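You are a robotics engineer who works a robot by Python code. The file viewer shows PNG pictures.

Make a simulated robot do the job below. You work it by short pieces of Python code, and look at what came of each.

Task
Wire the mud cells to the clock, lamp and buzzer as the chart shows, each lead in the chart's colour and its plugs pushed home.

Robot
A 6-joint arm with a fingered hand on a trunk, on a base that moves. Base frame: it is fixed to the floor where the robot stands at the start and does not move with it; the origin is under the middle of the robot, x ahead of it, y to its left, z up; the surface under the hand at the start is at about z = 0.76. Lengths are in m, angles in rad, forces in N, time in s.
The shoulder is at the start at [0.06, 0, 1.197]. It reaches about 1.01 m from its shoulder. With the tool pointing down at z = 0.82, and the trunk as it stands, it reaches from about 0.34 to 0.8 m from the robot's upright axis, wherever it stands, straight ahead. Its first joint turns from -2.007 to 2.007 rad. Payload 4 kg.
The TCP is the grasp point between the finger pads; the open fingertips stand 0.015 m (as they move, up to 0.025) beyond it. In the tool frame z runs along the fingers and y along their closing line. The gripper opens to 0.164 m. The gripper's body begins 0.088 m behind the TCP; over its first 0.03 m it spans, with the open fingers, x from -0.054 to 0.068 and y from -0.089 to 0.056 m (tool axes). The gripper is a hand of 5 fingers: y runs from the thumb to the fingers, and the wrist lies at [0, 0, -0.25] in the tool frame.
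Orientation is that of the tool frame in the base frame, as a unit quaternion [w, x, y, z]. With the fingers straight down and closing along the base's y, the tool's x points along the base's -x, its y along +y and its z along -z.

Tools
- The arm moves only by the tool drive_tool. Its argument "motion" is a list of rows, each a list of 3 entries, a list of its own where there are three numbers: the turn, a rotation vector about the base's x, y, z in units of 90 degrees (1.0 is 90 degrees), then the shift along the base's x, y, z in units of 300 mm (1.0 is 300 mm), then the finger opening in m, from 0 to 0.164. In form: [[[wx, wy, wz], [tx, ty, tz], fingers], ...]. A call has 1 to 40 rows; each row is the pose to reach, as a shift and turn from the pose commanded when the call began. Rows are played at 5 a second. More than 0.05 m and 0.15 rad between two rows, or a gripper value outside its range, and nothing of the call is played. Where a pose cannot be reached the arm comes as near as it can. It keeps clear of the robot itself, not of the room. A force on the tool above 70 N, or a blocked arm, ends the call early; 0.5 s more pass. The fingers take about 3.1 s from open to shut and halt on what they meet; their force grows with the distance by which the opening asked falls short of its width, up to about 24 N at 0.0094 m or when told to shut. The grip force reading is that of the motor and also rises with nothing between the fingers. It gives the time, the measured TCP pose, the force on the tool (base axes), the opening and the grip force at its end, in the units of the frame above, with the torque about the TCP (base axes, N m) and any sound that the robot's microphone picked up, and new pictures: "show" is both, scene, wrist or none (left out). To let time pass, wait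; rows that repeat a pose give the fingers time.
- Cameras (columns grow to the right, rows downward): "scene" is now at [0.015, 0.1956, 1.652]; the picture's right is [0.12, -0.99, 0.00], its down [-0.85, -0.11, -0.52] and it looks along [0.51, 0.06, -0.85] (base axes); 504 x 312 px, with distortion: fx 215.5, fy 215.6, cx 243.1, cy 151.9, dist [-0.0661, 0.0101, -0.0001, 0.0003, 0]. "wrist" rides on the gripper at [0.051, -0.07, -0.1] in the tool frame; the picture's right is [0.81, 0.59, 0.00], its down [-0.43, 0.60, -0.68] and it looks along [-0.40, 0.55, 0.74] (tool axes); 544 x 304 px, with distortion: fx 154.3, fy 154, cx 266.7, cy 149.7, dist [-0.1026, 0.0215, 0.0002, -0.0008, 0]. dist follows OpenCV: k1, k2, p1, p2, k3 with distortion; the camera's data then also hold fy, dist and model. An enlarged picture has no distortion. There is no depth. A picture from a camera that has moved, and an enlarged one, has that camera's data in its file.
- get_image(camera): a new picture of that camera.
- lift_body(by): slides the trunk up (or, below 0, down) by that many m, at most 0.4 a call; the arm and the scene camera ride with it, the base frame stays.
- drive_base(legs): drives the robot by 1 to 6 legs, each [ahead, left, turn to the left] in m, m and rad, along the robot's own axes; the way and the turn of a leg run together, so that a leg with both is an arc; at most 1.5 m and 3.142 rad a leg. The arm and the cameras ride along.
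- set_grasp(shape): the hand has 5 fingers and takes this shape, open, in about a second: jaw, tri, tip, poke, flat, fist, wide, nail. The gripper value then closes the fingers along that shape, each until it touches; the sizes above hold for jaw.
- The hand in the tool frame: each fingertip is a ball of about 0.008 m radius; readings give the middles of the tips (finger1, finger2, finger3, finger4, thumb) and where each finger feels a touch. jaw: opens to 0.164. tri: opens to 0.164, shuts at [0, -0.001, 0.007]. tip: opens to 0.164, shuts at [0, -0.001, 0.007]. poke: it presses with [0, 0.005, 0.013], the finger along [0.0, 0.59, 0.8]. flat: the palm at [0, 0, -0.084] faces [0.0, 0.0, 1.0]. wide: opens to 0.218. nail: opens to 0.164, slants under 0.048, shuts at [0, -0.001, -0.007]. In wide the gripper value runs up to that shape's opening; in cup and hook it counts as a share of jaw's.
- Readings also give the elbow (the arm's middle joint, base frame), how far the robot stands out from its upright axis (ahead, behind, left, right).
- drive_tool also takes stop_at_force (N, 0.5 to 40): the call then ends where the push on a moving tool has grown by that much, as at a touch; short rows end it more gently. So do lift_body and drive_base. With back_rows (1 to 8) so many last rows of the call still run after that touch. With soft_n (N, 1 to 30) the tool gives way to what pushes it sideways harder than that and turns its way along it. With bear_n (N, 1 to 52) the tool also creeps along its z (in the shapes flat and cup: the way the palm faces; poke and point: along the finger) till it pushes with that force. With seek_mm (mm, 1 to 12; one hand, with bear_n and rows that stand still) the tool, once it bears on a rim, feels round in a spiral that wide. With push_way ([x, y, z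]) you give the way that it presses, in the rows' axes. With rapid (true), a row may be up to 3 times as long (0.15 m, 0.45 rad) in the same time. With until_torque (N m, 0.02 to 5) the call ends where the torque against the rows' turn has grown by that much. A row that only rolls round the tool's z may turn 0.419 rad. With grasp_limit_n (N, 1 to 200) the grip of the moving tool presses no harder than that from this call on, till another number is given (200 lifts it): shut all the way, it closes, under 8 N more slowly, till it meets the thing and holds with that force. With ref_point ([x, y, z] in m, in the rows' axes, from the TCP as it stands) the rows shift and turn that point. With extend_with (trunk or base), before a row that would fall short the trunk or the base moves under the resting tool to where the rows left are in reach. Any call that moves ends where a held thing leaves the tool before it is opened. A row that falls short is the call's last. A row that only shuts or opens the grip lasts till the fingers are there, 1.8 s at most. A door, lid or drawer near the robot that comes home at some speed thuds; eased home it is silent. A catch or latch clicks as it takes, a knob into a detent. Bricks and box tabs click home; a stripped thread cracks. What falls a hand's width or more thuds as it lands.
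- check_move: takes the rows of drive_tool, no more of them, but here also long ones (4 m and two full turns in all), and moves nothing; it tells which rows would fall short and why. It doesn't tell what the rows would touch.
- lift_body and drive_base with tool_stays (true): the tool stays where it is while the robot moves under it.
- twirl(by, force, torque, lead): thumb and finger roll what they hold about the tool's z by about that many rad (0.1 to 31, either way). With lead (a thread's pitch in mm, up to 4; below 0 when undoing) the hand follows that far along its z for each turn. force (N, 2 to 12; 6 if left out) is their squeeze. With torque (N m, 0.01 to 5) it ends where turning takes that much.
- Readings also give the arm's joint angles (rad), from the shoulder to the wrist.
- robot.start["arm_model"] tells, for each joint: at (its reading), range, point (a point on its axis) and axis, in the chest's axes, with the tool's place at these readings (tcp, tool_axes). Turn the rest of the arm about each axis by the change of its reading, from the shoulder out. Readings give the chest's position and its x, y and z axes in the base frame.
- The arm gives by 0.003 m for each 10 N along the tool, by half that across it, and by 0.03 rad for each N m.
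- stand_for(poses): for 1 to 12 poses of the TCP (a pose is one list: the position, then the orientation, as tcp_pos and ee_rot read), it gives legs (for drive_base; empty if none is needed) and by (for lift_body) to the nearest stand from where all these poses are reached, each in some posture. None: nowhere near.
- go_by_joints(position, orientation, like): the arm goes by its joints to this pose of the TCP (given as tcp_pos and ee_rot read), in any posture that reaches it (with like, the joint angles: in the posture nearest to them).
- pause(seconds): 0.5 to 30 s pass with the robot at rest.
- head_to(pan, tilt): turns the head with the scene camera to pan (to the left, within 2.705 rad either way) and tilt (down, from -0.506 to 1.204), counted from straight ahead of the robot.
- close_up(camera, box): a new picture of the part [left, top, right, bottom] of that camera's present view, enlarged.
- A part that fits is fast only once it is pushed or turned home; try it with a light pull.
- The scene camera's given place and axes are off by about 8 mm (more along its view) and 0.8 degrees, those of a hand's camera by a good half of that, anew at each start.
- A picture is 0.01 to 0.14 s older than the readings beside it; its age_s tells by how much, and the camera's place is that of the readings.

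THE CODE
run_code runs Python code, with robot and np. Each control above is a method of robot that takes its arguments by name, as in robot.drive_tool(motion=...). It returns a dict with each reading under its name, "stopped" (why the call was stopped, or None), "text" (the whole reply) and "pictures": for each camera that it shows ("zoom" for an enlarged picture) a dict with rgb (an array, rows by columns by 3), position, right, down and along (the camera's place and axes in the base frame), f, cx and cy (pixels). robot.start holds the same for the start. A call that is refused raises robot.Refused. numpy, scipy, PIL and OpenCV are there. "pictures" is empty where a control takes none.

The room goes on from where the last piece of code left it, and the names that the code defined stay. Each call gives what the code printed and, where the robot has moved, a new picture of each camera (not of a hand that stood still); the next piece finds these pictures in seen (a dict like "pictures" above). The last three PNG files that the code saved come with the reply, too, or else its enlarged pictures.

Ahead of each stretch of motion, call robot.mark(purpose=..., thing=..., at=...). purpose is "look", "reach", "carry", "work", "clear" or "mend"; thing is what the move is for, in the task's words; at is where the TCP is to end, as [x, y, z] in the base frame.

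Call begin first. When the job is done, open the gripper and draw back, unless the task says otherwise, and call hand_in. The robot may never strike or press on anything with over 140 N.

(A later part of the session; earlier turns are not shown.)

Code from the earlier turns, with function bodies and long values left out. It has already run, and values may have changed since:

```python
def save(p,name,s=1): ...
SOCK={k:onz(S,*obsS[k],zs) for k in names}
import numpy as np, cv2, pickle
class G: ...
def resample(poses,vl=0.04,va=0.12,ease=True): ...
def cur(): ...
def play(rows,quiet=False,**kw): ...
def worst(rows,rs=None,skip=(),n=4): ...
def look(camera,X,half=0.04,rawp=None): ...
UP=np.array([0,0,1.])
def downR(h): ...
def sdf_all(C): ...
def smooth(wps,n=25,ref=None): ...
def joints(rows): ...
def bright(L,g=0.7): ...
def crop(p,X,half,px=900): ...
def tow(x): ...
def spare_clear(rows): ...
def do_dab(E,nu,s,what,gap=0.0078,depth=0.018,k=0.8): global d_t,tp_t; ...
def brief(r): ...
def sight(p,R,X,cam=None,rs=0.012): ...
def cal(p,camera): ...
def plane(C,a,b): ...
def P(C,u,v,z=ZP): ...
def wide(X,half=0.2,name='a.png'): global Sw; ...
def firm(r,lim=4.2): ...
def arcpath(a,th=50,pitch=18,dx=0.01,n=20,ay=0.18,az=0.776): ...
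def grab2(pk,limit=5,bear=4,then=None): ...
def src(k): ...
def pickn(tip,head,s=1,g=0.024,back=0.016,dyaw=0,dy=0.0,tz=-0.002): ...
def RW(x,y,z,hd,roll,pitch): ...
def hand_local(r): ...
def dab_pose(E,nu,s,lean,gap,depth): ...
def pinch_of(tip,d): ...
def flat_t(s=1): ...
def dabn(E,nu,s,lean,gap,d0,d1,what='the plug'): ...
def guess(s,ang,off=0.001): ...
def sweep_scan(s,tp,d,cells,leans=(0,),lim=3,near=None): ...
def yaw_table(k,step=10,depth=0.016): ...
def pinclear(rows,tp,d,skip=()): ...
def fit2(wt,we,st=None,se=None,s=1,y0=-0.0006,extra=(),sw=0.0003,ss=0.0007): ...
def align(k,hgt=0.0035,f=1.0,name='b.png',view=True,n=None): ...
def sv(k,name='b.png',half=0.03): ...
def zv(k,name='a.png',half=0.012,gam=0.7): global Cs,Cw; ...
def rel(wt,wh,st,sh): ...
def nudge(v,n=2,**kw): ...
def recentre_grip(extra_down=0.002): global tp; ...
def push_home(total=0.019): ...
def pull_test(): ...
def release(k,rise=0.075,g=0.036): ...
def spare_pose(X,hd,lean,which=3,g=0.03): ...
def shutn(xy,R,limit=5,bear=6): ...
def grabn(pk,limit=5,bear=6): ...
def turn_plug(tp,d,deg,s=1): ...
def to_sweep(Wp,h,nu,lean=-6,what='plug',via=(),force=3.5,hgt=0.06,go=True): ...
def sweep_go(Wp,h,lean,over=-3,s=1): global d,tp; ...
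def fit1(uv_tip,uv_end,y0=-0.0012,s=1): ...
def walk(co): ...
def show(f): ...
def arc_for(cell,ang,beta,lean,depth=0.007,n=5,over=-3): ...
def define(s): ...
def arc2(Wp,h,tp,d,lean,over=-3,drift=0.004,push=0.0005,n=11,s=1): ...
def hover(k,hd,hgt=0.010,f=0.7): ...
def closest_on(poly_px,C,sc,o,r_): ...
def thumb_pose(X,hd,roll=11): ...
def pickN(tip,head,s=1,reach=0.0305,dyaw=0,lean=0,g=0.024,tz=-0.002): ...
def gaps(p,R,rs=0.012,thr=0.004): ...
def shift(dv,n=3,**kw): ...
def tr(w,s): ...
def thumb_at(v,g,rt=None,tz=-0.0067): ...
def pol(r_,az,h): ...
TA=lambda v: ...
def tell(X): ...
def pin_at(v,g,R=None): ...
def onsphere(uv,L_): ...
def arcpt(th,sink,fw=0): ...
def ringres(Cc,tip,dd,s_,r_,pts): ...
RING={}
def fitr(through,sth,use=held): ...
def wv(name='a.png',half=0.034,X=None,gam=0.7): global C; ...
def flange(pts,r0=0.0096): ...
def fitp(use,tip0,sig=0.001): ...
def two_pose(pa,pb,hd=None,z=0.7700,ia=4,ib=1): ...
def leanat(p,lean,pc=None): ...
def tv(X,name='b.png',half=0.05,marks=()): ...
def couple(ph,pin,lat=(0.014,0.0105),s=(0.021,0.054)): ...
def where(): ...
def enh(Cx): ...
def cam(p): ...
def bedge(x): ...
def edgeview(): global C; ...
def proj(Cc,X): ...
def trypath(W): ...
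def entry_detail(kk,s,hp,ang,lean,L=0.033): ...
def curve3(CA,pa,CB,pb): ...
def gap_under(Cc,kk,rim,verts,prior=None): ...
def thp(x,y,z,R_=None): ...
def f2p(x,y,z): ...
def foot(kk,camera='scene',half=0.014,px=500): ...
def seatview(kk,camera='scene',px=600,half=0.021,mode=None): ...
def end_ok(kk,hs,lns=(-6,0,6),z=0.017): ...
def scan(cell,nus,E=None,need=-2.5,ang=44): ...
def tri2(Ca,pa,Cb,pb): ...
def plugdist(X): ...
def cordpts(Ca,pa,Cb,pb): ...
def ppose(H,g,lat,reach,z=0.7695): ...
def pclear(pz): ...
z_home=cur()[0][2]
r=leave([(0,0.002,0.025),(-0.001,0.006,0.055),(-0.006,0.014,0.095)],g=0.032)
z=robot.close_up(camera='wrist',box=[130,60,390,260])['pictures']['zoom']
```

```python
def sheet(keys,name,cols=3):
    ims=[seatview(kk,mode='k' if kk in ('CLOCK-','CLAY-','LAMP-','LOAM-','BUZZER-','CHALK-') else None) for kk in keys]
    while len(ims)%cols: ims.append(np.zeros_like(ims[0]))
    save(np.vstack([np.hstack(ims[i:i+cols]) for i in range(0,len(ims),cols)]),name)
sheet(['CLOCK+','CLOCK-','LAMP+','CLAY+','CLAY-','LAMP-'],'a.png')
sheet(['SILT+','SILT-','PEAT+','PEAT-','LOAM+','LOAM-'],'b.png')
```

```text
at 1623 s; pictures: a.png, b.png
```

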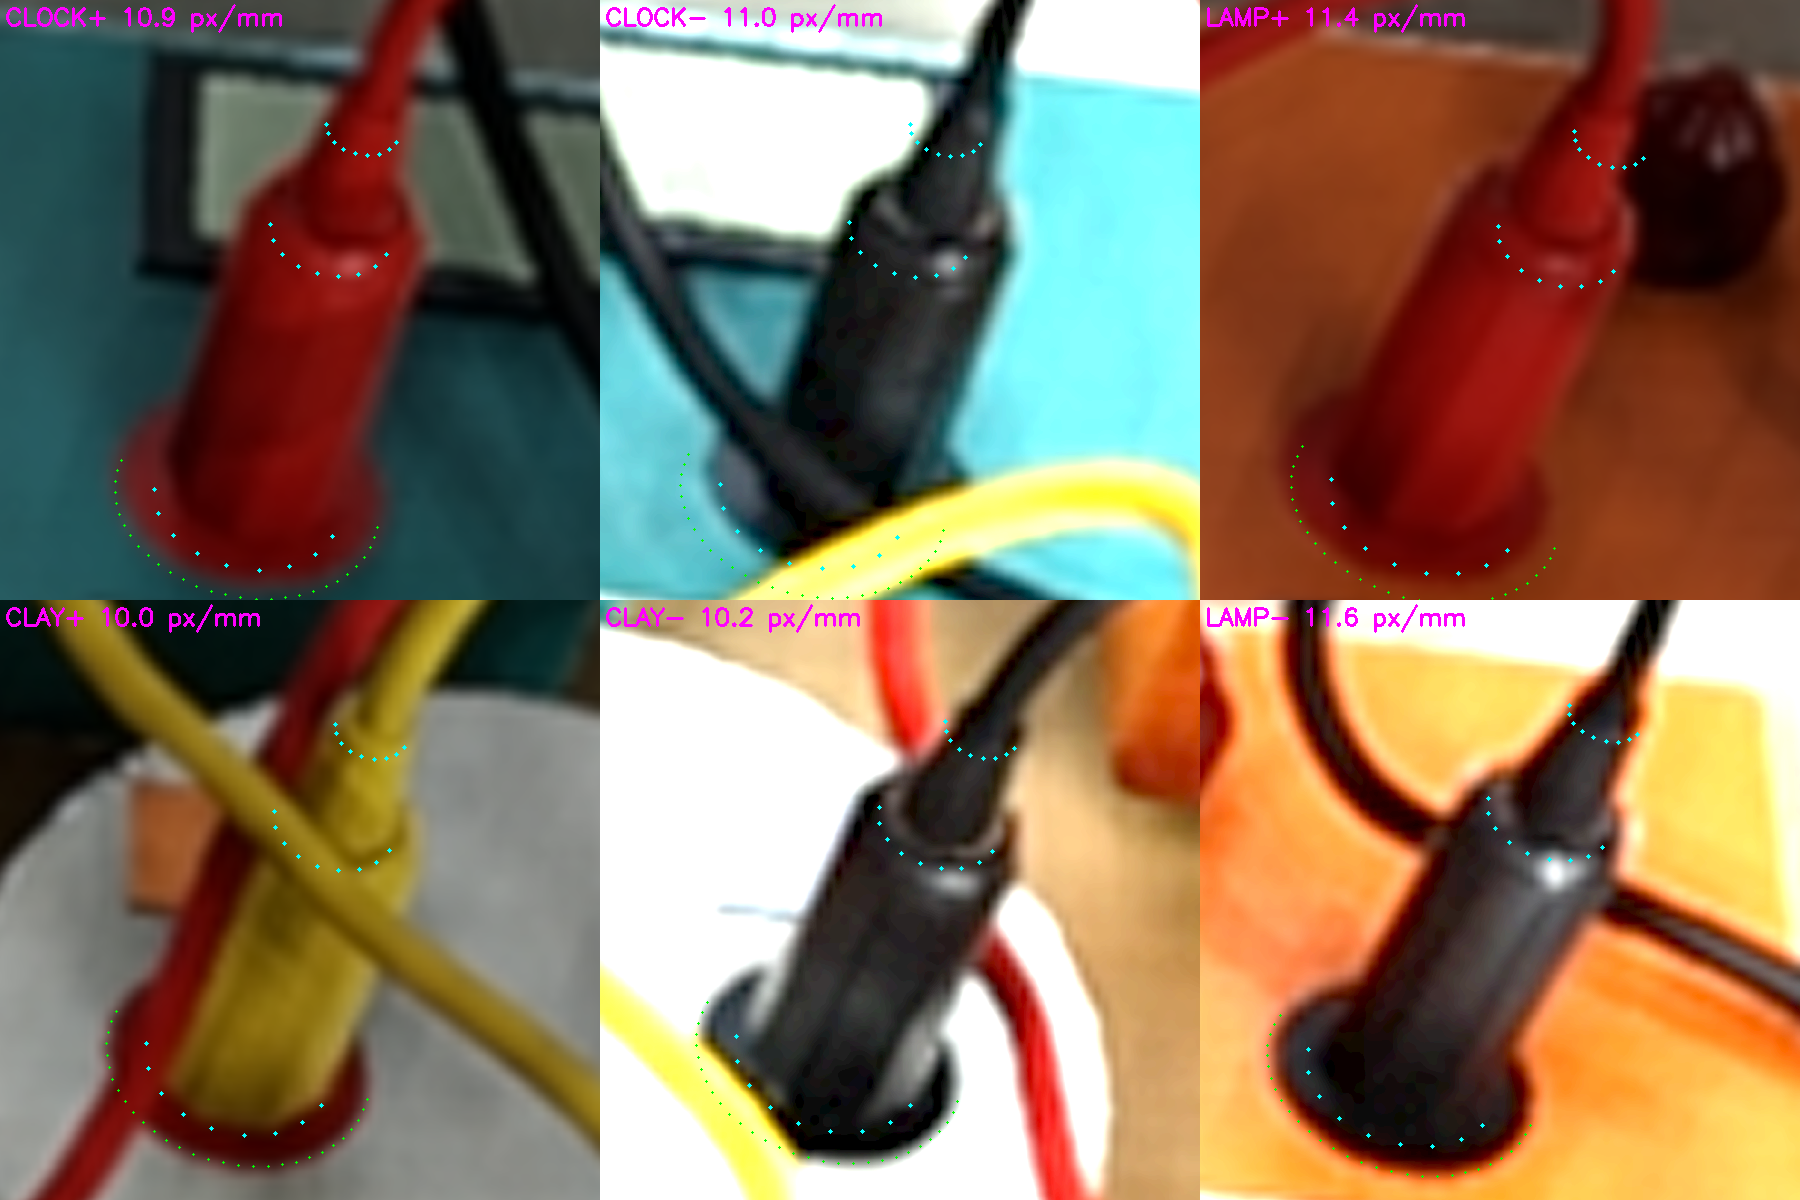

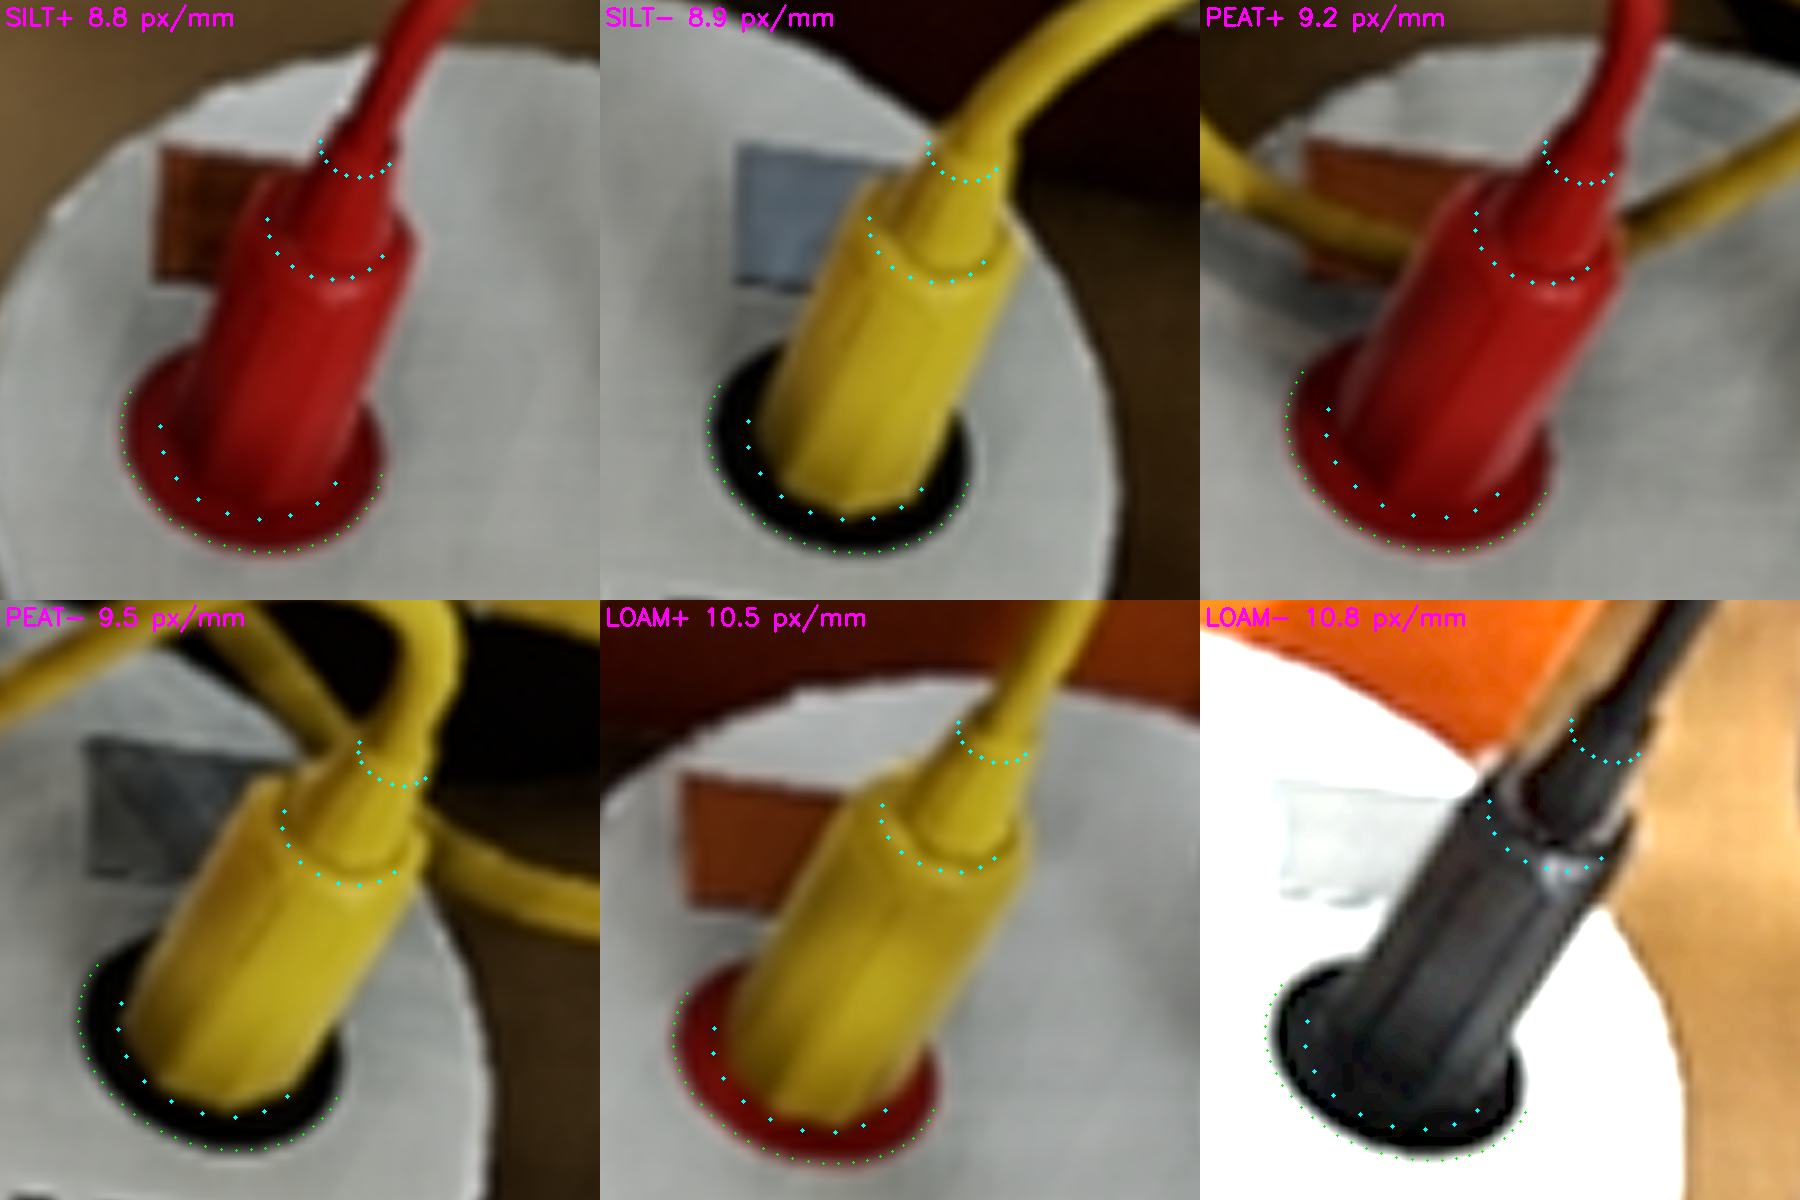

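```python
a=cur()
W=[a,(np.array([0.675,0.42,0.975]),downR(90),0.045),(np.array([0.58,0.47,1.01]),downR(86),0.07),(np.array([0.46,0.49,1.03]),downR(82),0.09)]
pp=resample(smooth(W),vl=0.035,va=0.1)
G.spare='out'; j=joints(pp); w=worst(pp,rs=0.05); G.spare='now'
print(len(pp),j['err'],j['step'],j['j6'],w)
if j['err']<0.002 and w[0][0]>10:
    robot.mark(purpose='clear',thing='board with the wired cells',at=[0.46,0.49,1.03])
    r=play(pp)
    wide(np.array([0.62,0.23,0.84]),0.26,'a.png')
```

```text
10 0.0 [0.04, 0.09, 0.09, 0.01, 0.04, 0.06] (np.float64(1.15), np.float64(1.2)) [(72.2, 'plug CLOCK+', 'tip2', 0), (75.3, 'plug CLOCK-', 'tip2', 0), (85.0, 'plug LAMP+', 'spare3', 0), (87.0, 'plug CLAY+', 'tip4', 0)]
1625.9  tcp [0.4605, 0.4904, 1.0304] F [-1.1, -0.5, 0.1] gap 0.0825 0.1 touch None  j [-0.36, -0.05, 2.01, 0.0, 1.18, 0.5]
    off target mm [0.5 0.4 0.4] deg [ 0.14 -0.33 -0.03]
at 1626 s; pictures: scene, wrist, a.png
```

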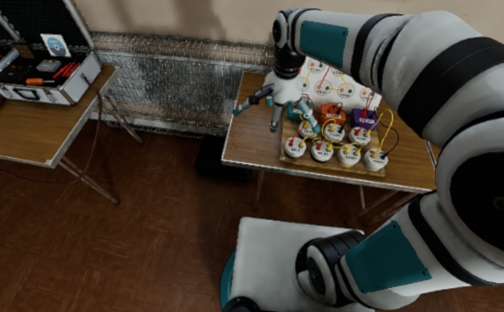

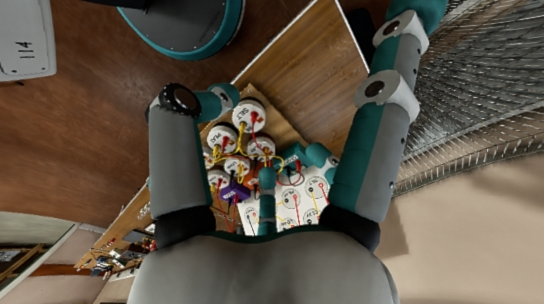

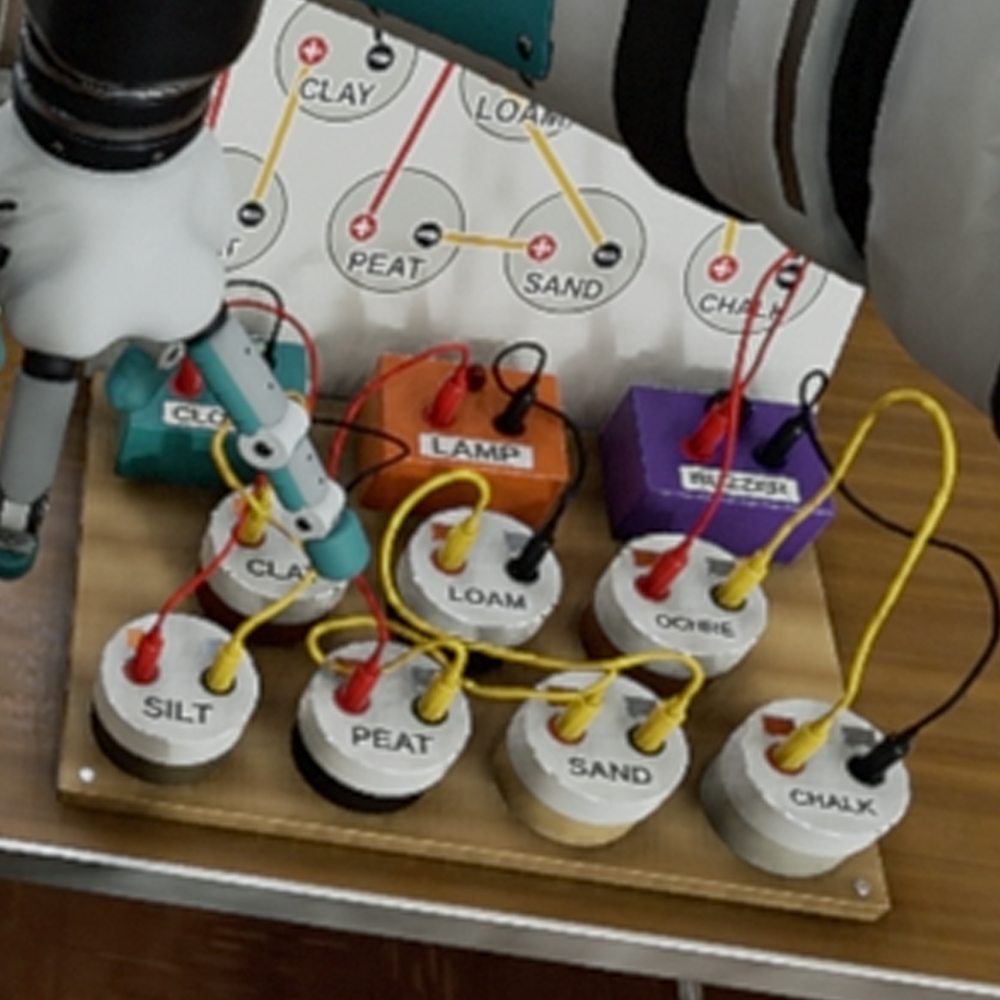

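```python
sheet(['SAND+','SAND-','CHALK+','CHALK-','OCHRE+','OCHRE-','BUZZER+','BUZZER-'],'a.png',cols=4)
wide(np.array([0.55,0.24,0.85]),0.11,'b.png')
s0=robot.start['pictures']
print({kk:v['rgb'].shape for kk,v in s0.items()})
import glob,os
fs=sorted(glob.glob('*.png'),key=os.path.getmtime); print(len(fs),fs[:30])
```

```text
{'scene': (312, 504, 3), 'wrist': (304, 544, 3)}
4 ['d.png', 'c.png', 'a.png', 'b.png']
at 1626 s; pictures: b.png
```

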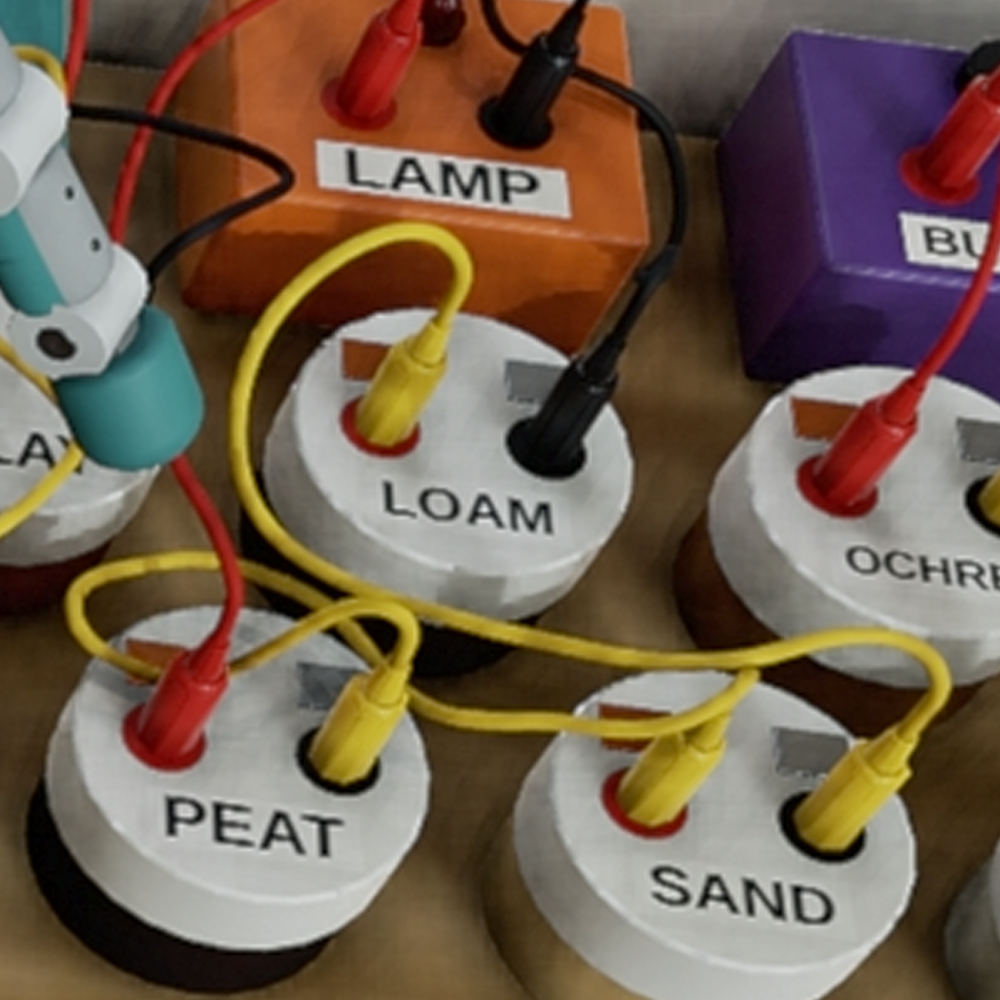

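```python
sheet(['SAND+','SAND-','CHALK+','CHALK-'],'a.png',cols=2)
sheet(['OCHRE+','OCHRE-','BUZZER+','BUZZER-'],'b.png',cols=2)
X=np.array([0.82,0.22,0.95])
Cq=crop(bright(look('wrist',X,0.26),0.9),X,0.26,900)
Cr=crop(bright(look('scene',X,0.26),0.9),X,0.26,900)
save(np.hstack([np.rot90(Cq['rgb'],2),Cr['rgb']]),'c.png')
```

```text
at 1626 s; pictures: a.png, b.png, c.png
```

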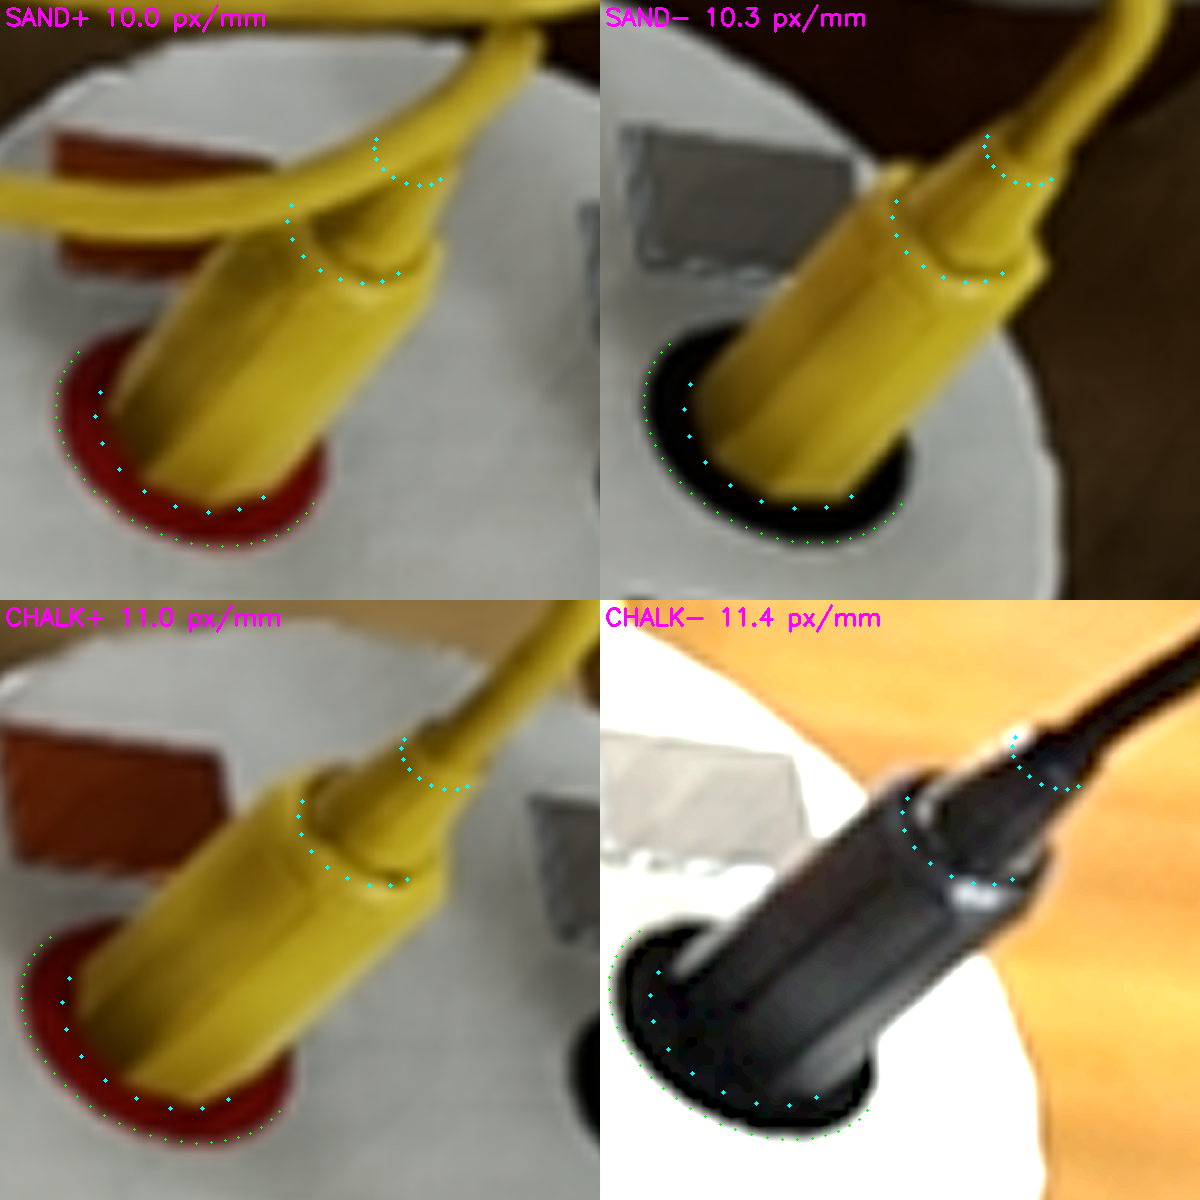

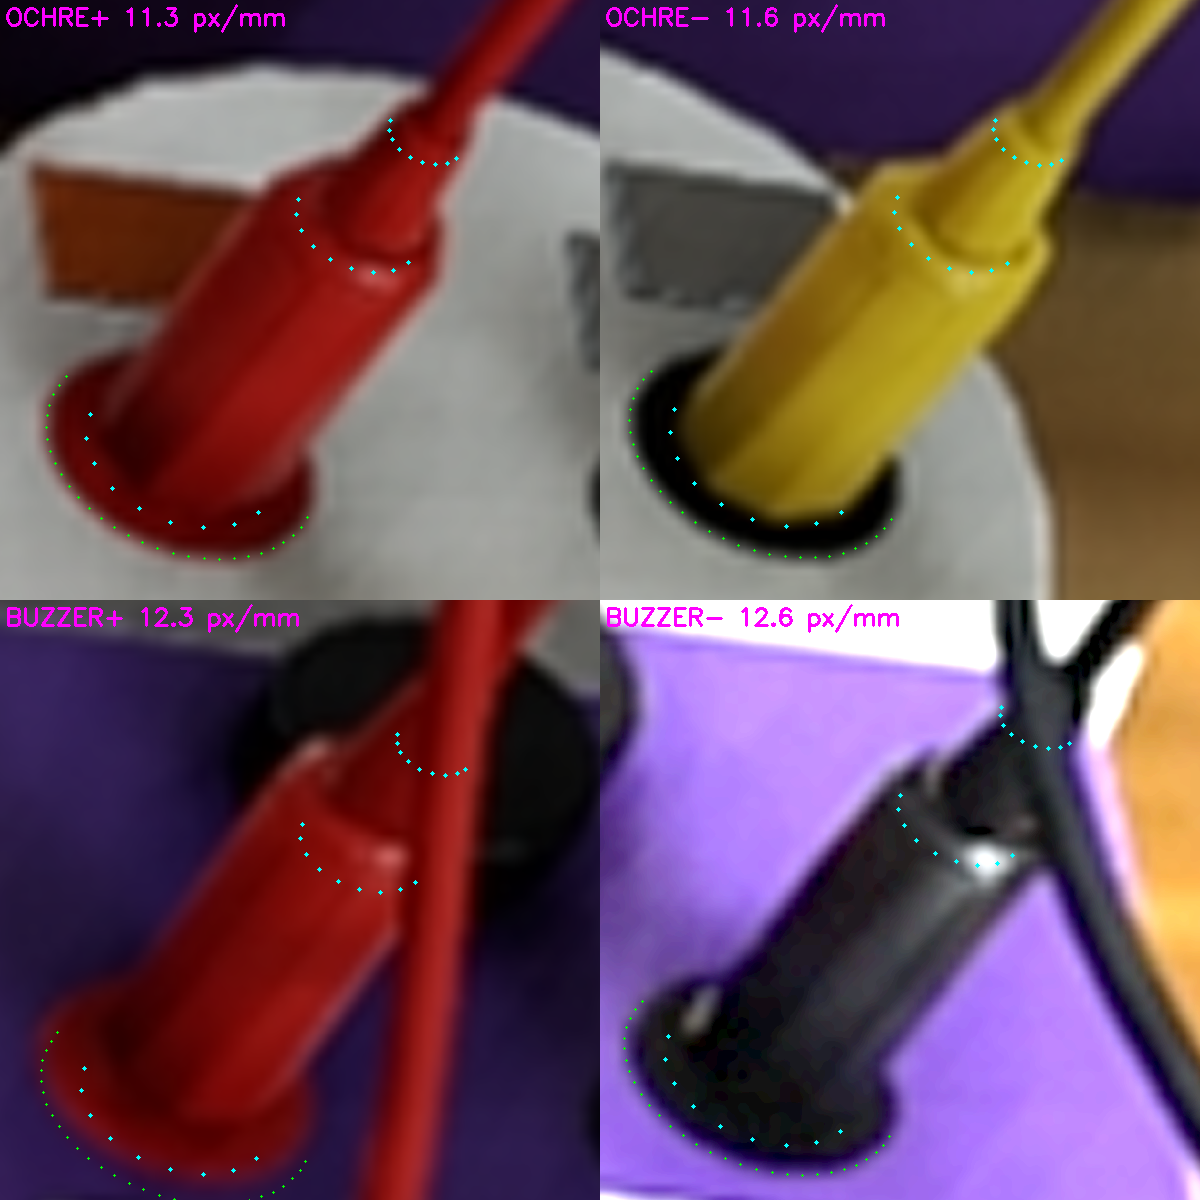

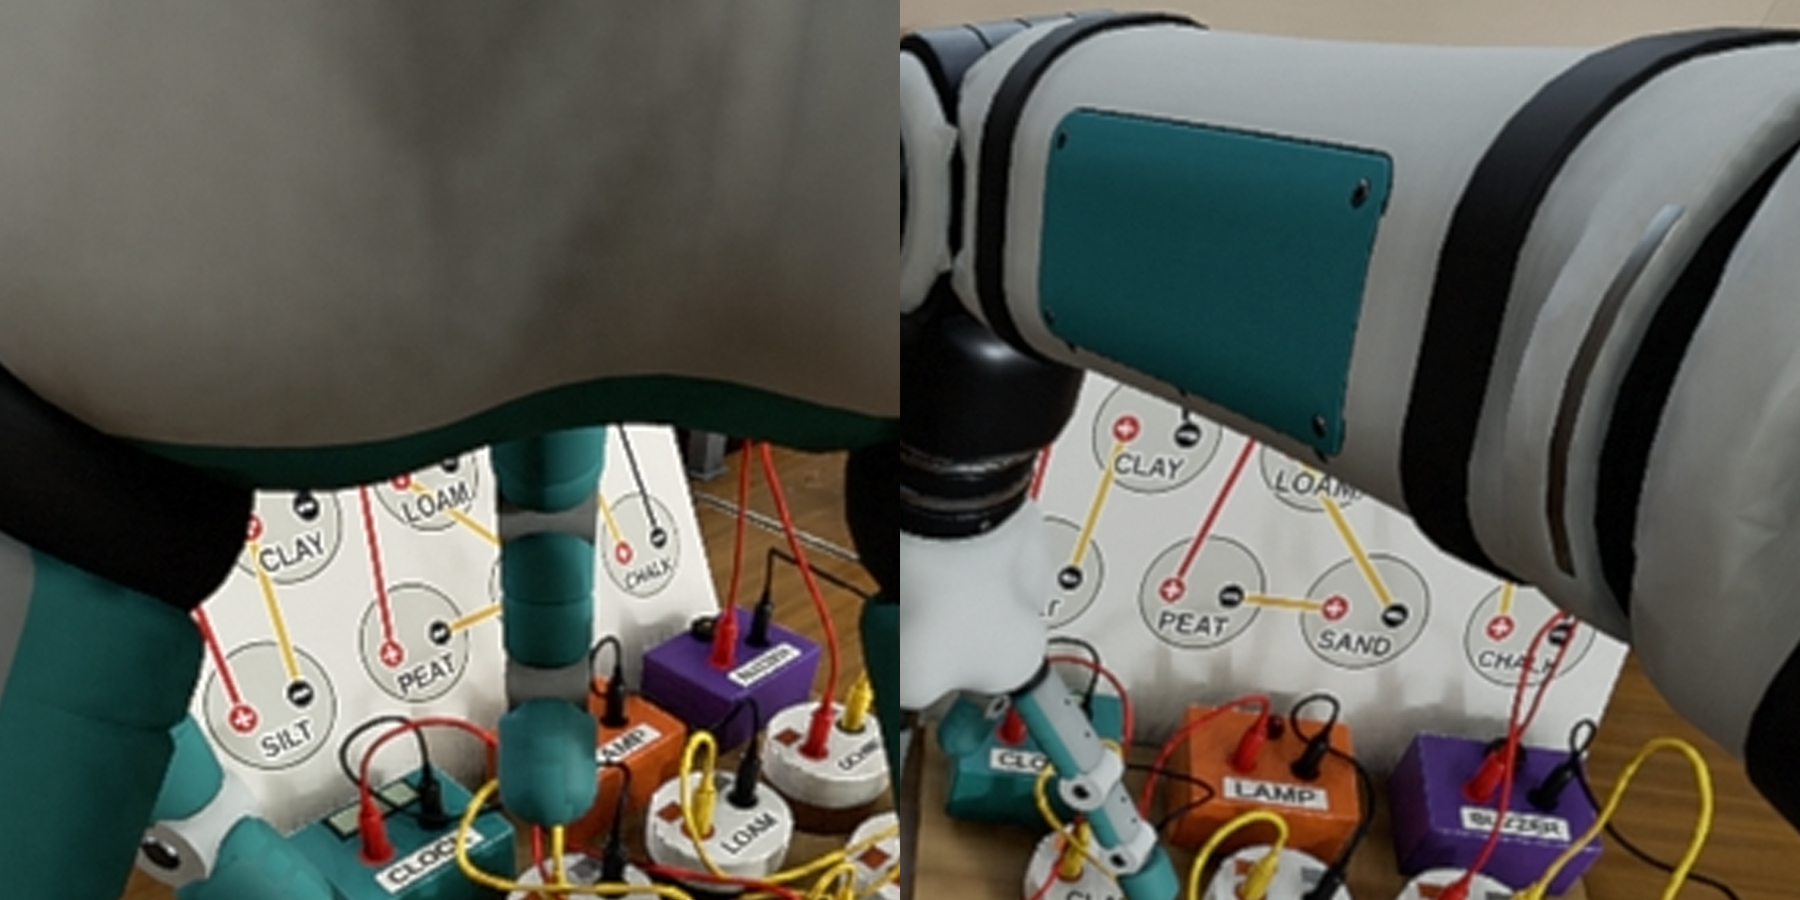

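```python
from scipy.ndimage import gaussian_filter, map_coordinates
import cv2
def seat2(kk,camera='scene',px=600,half=0.024,n=8,red=None,gain=None):
    X=SOCK[kk]+UP*0.016
    L=look(camera,X,0.026); acc=L['rgb'].astype(float)
    for i in range(n-1): acc+=look(camera,X,0.026)['rgb']
    L['rgb']=np.clip(acc/n,0,255).astype(np.uint8)
    c=crop(L,X,half,px); im=c['rgb'].astype(float); g=gaussian_filter(im,(1.5,1.5,0))
    v=c['position']-SOCK[kk]; az=np.degrees(np.arctan2(v[1],v[0]))
    def ring(H,r_,span=110,n=25):
        an=np.radians(az+np.linspace(-span,span,n))
        return proj(c,H+r_*np.c_[np.cos(an),np.sin(an),0*an])
    best=None
    for dx in np.arange(-6,6.01,0.15):
        for dy in np.arange(-4,4.01,0.15):
            H=SOCK[kk]+np.array([dx,dy,0])/1000
            a_=ring(H,0.0088); b_=ring(H,0.0098)
            A=np.stack([map_coordinates(g[...,j],[a_[:,1],a_[:,0]],order=1,mode='nearest') for j in range(3)],1)
            B=np.stack([map_coordinates(g[...,j],[b_[:,1],b_[:,0]],order=1,mode='nearest') for j in range(3)],1)
            if kk.endswith('+'):
                f=lambda Z:(Z[:,0]+3)/(Z.sum(1)+9)
                s=np.median(f(A)-f(B))+np.mean(f(A)-f(B))
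            else: s=np.median(B.sum(1)-A.sum(1))+np.mean(B.sum(1)-A.sum(1))
            if best is None or s>best[0]: best=(s,H)
    H=best[1]
    gain=gain or (150 if kk.endswith('+') else 80)
    im=np.ascontiguousarray(((np.clip(im/gain,0,1)**0.7)*255).astype(np.uint8))
    for q in ring(H,0.0093): cv2.circle(im,(int(q[0]),int(q[1])),1,(0,255,0),-1)
    for nm in ('bot','bb','be'):
        s_,r_=RING[nm]
        for q in ring(H+UP*(s_-RING['bot'][0]),r_,span=80,n=9): cv2.circle(im,(int(q[0]),int(q[1])),2,(0,255,255),-1)
    cv2.putText(im,kk+' %.1f px/mm'%np.linalg.norm(proj(c,H+UP*0.03)-proj(c,H+UP*0.029)),(5,25),0,0.8,(255,0,255),2)
    print(kk,((H-SOCK[kk])*1000).round(1))
    return im
ims=[seat2(kk) for kk in ('BUZZER+','LAMP+','OCHRE+','BUZZER-','LAMP-','CHALK-')]
save(np.vstack([np.hstack(ims[:3]),np.hstack(ims[3:])]),'a.png')
print(RING,SOCK['BUZZER+'],SOCK['BUZZER-'])
```

```text
BUZZER+ [ 0.  -0.1  0. ]
LAMP+ [-0.1 -0.1  0. ]
OCHRE+ [ 0.9 -0.5  0. ]
BUZZER- [-0.4  0.5  0. ]
LAMP- [-0.3  0.   0. ]
CHALK- [0.2 0.4 0. ]
{'bot': array([0.019 , 0.0065]), 'sh': array([0.0433, 0.0061]), 'bb': array([0.0456, 0.0042]), 'be': array([0.0555, 0.0025])} [0.6879 0.1091 0.821 ] [0.6864 0.0712 0.821 ]
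at 1626 s; pictures: a.png
```

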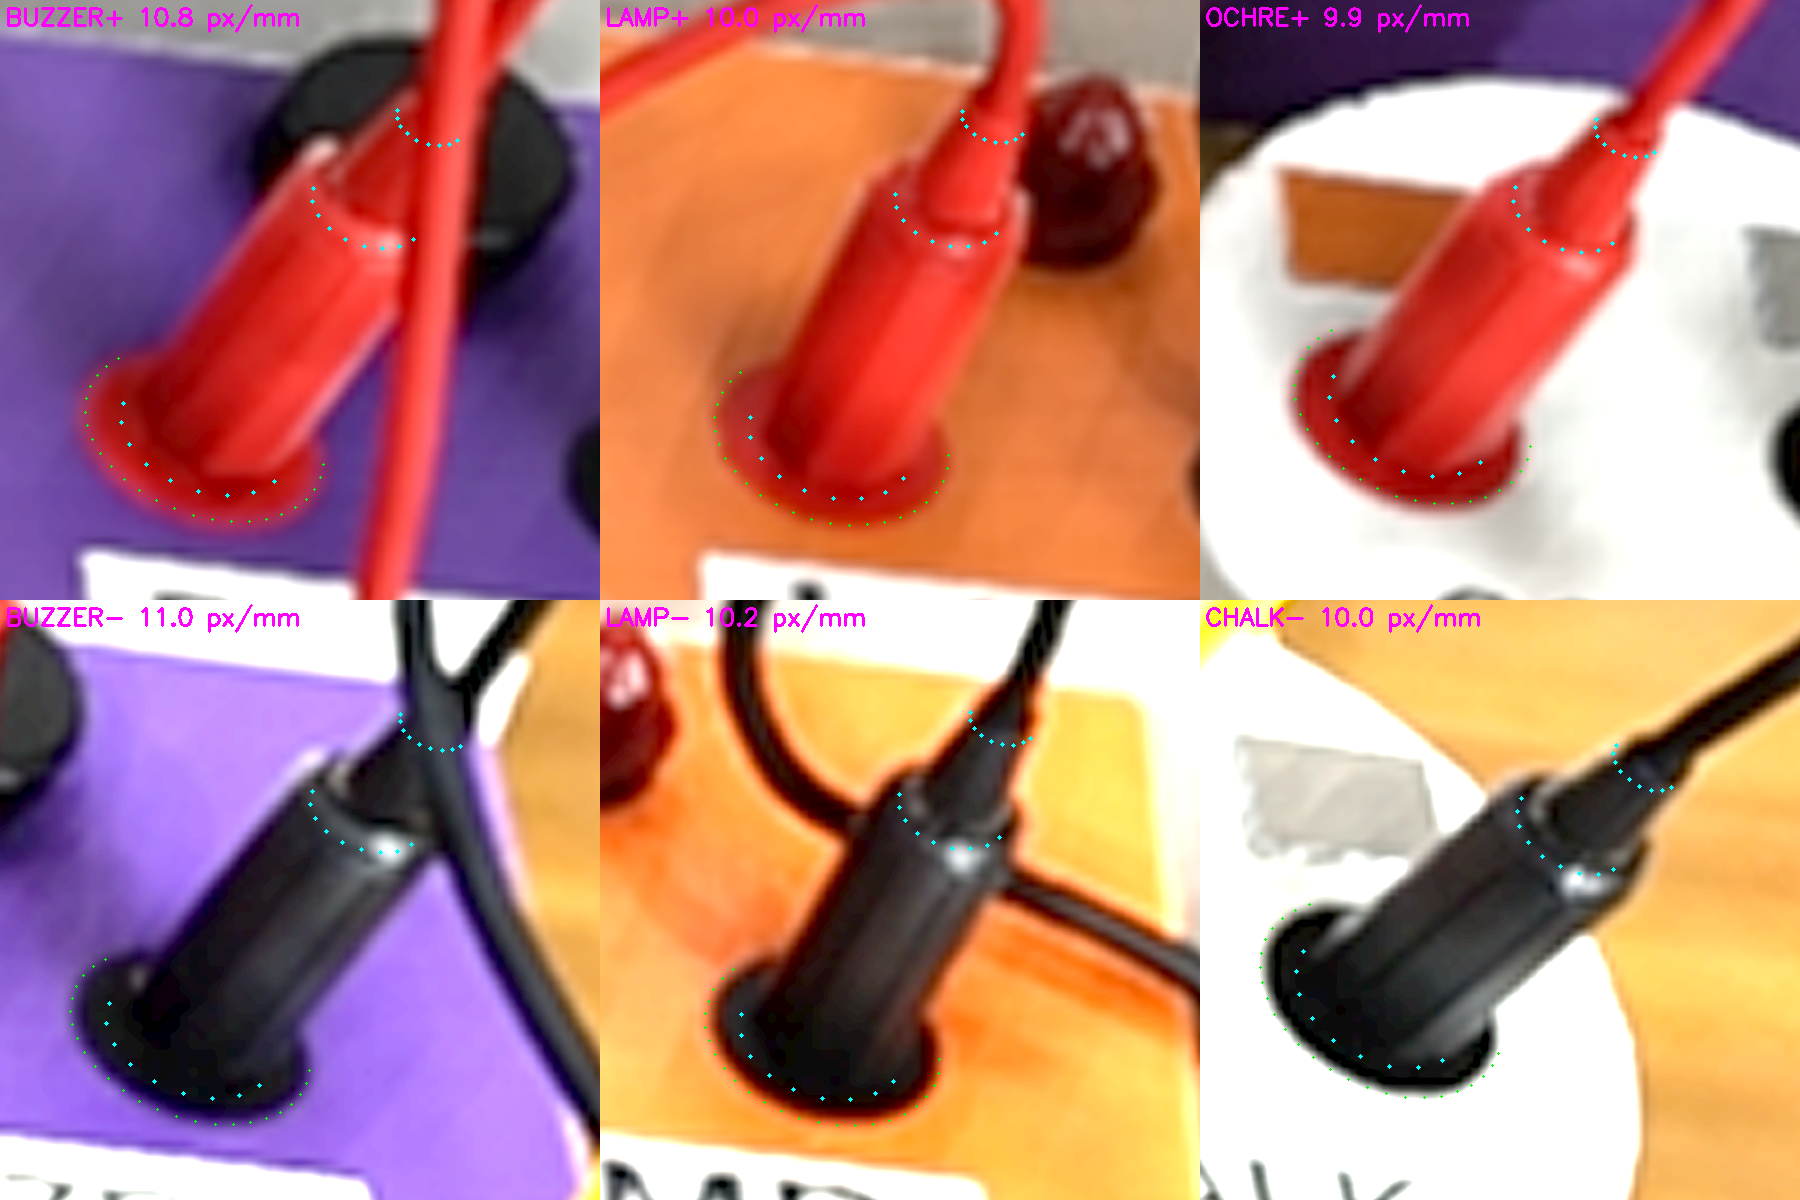

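```python
ims=[seat2(kk,camera='wrist',n=5) for kk in ('BUZZER+','CLOCK+','OCHRE+','BUZZER-','LAMP-','LOAM-')]
save(np.vstack([np.hstack(ims[:3]),np.hstack(ims[3:])]),'a.png')
```

```text
BUZZER+ [ 2.4 -4.   0. ]
CLOCK+ [ 1.8 -2.   0. ]
OCHRE+ [ 1.8 -4.   0. ]
BUZZER- [ 1.8 -4.   0. ]
LAMP- [ 1.8 -3.5  0. ]
LOAM- [ 1. -3.  0.]
at 1626 s; pictures: a.png
```

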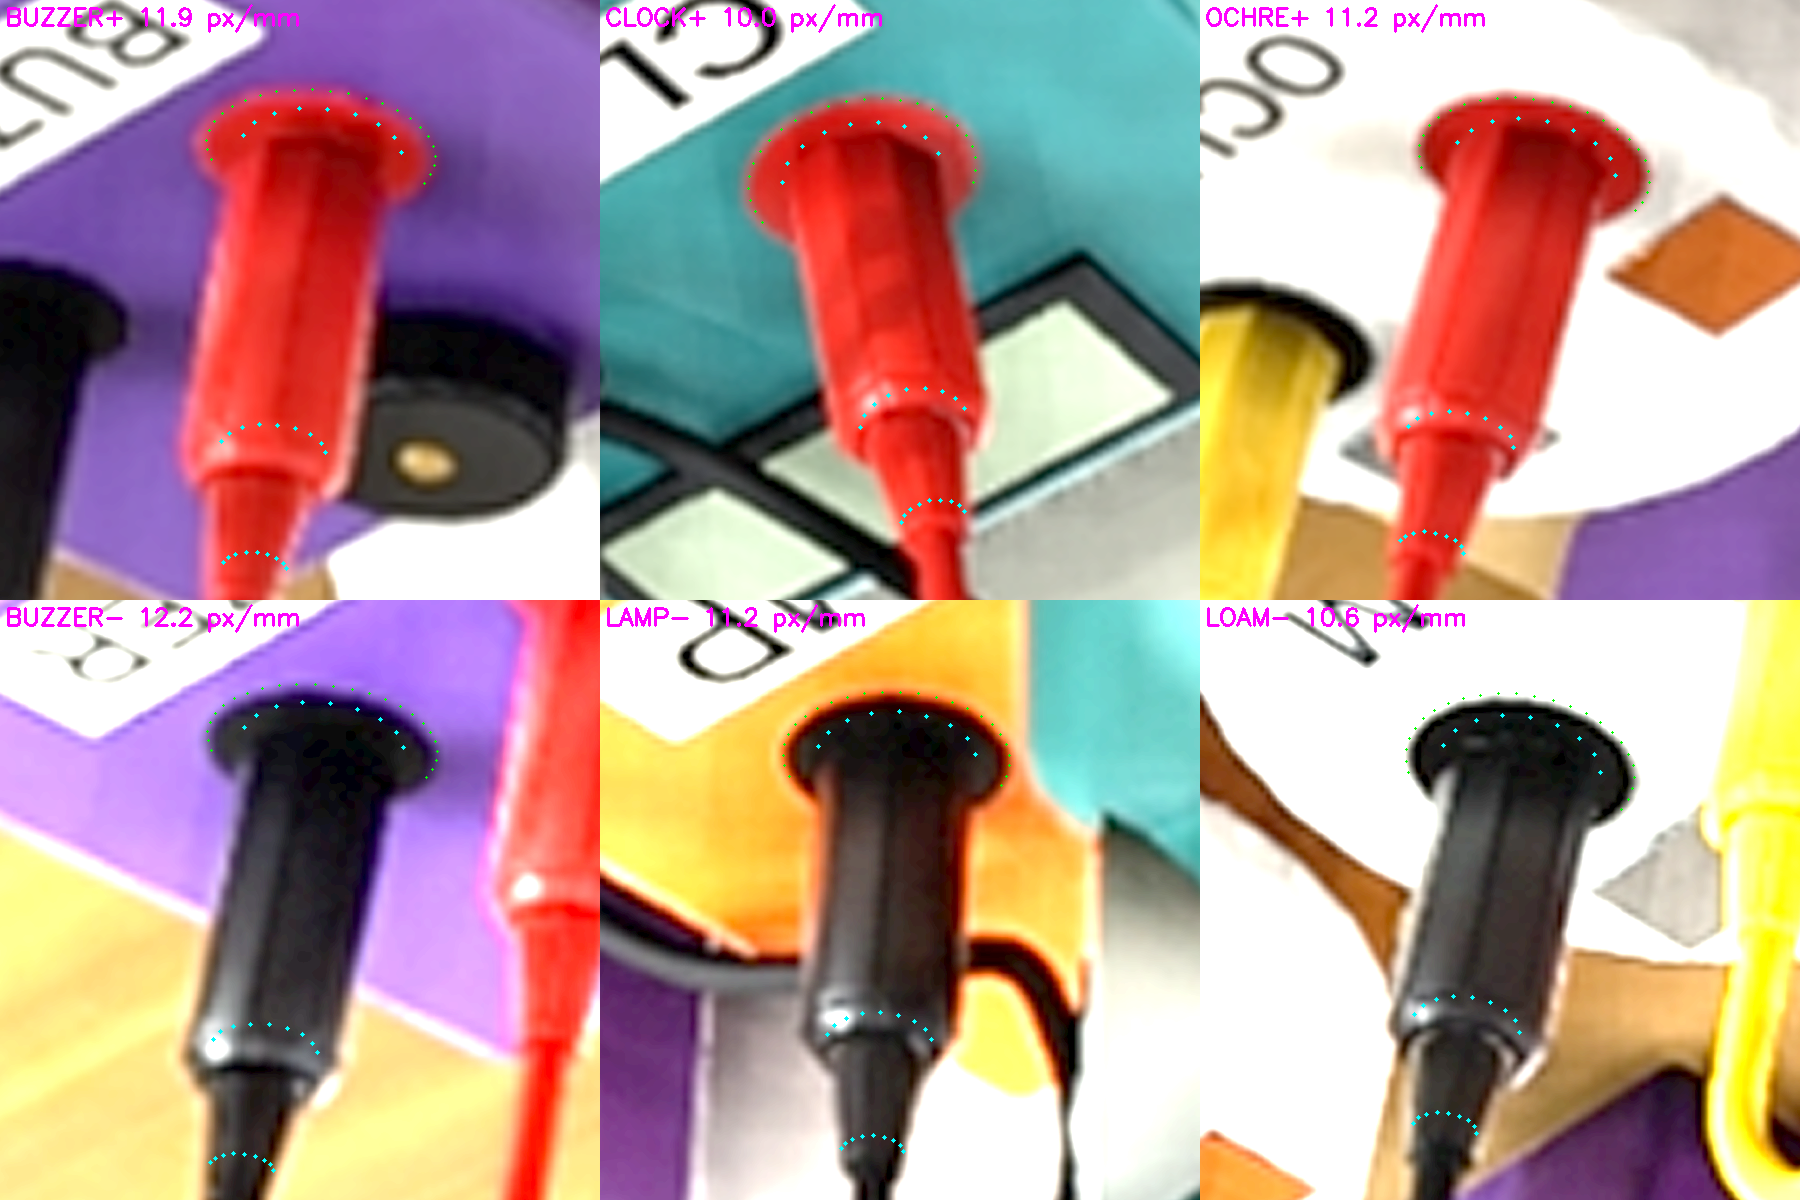

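```python
def seat3(kk,camera='wrist',px=600,half=0.028,n=4,gain=None,ctr=None):
    ctr=np.array([0.0015,-0.003,0]) if ctr is None else np.array(ctr)
    X=SOCK[kk]+ctr+UP*0.018
    L=look(camera,X,0.03); acc=L['rgb'].astype(float)
    for i in range(n-1): acc+=look(camera,X,0.03)['rgb']
    L['rgb']=np.clip(acc/n,0,255).astype(np.uint8)
    c=crop(L,X,half,px); im=c['rgb'].astype(float); g=gaussian_filter(im,(1.2,1.2,0))
    v=c['position']-SOCK[kk]; az=np.degrees(np.arctan2(v[1],v[0]))
    def ring(H,r_,span=115,n=25):
        an=np.radians(az+np.linspace(-span,span,n))
        return proj(c,H+r_*np.c_[np.cos(an),np.sin(an),0*an])
    def score(H):
        a_=ring(H,0.0087); b_=ring(H,0.0098)
        A=np.stack([map_coordinates(g[...,j],[a_[:,1],a_[:,0]],order=1,mode='nearest') for j in range(3)],1)
        B=np.stack([map_coordinates(g[...,j],[b_[:,1],b_[:,0]],order=1,mode='nearest') for j in range(3)],1)
        if kk[:-1] in ('CLOCK','BUZZER') and kk.endswith('+'): z=(A[:,0]-A[:,2])-(B[:,0]-B[:,2])
        else: z=(B[:,1]+0.5*B[:,0])-(A[:,1]+0.5*A[:,0])
        return np.median(z)+np.mean(z)
    best=max(((score(SOCK[kk]+ctr+np.array([dx,dy,0])/1000),dx,dy) for dx in np.arange(-4,4.01,0.4) for dy in np.arange(-4,4.01,0.4)))
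    best=max(((score(SOCK[kk]+ctr+np.array([dx,dy,0])/1000),dx,dy) for dx in best[1]+np.arange(-0.4,0.41,0.1) for dy in best[2]+np.arange(-0.4,0.41,0.1)))
    H=SOCK[kk]+ctr+np.array([best[1],best[2],0])/1000
    gain=gain or (110 if kk in ('CLOCK-','CLAY-','LAMP-','LOAM-','BUZZER-','CHALK-') else 220)
    im=np.ascontiguousarray(((np.clip(im/gain,0,1)**0.8)*255).astype(np.uint8))
    for q in ring(H,0.0093): cv2.circle(im,(int(q[0]),int(q[1])),1,(0,255,0),-1)
    # cyan: where the rings of a flush plug lie
    for s_,r_ in ((0.0008,0.0058),(0.0266+0.0015,0.0040),(0.0365+0.0015,0.0025)):
        for q in ring(H+UP*s_,r_,span=70,n=7): cv2.circle(im,(int(q[0]),int(q[1])),2,(0,255,255),-1)
    cv2.putText(im,kk+' %.1f px/mm'%np.linalg.norm(proj(c,H+UP*0.03)-proj(c,H+UP*0.029)),(5,25),0,0.8,(255,0,255),2)
    print(kk,((H-SOCK[kk])*1000).round(1),end='; ')
    return im
def sheet3(keys,name,**kw):
    ims=[seat3(kk,**kw) for kk in keys]
    while len(ims)%3: ims.append(np.zeros_like(ims[0]))
    save(np.vstack([np.hstack(ims[i:i+3]) for i in range(0,len(ims),3)]),name)
sheet3(['BUZZER+','BUZZER-','LOAM-','LOAM+','OCHRE+','OCHRE-'],'a.png')
sheet3(['CLOCK+','CLOCK-','LAMP-','LAMP+','CLAY+','CLAY-'],'b.png')
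sheet3(['SILT+','SILT-','PEAT+','PEAT-','SAND+','SAND-'],'c.png')
```

```text
BUZZER+ [ 1.9 -4.4  0. ]; BUZZER- [ 2.  -4.4  0. ]; LOAM- [ 1.1 -3.2  0. ]; LOAM+ [ 1.2 -2.7  0. ]; OCHRE+ [ 1.2 -3.7  0. ]; OCHRE- [ 1.3 -4.   0. ]; CLOCK+ [ 1.5 -2.   0. ]; CLOCK- [ 1.8 -2.1  0. ]; LAMP- [ 1.7 -3.5  0. ]; LAMP+ [-1.5 -6.4  0. ]; CLAY+ [ 1. -2.  0.]; CLAY- [ 1.  -2.2  0. ]; SILT+ [ 0.4 -1.4  0. ]; SILT- [ 0.5 -1.6  0. ]; PEAT+ [ 0.5 -2.1  0. ]; PEAT- [ 0.6 -2.4  0. ]; SAND+ [ 1.1 -2.8  0. ]; SAND- [ 3.2 -3.9  0. ];
at 1626 s; pictures: a.png, b.png, c.png
```

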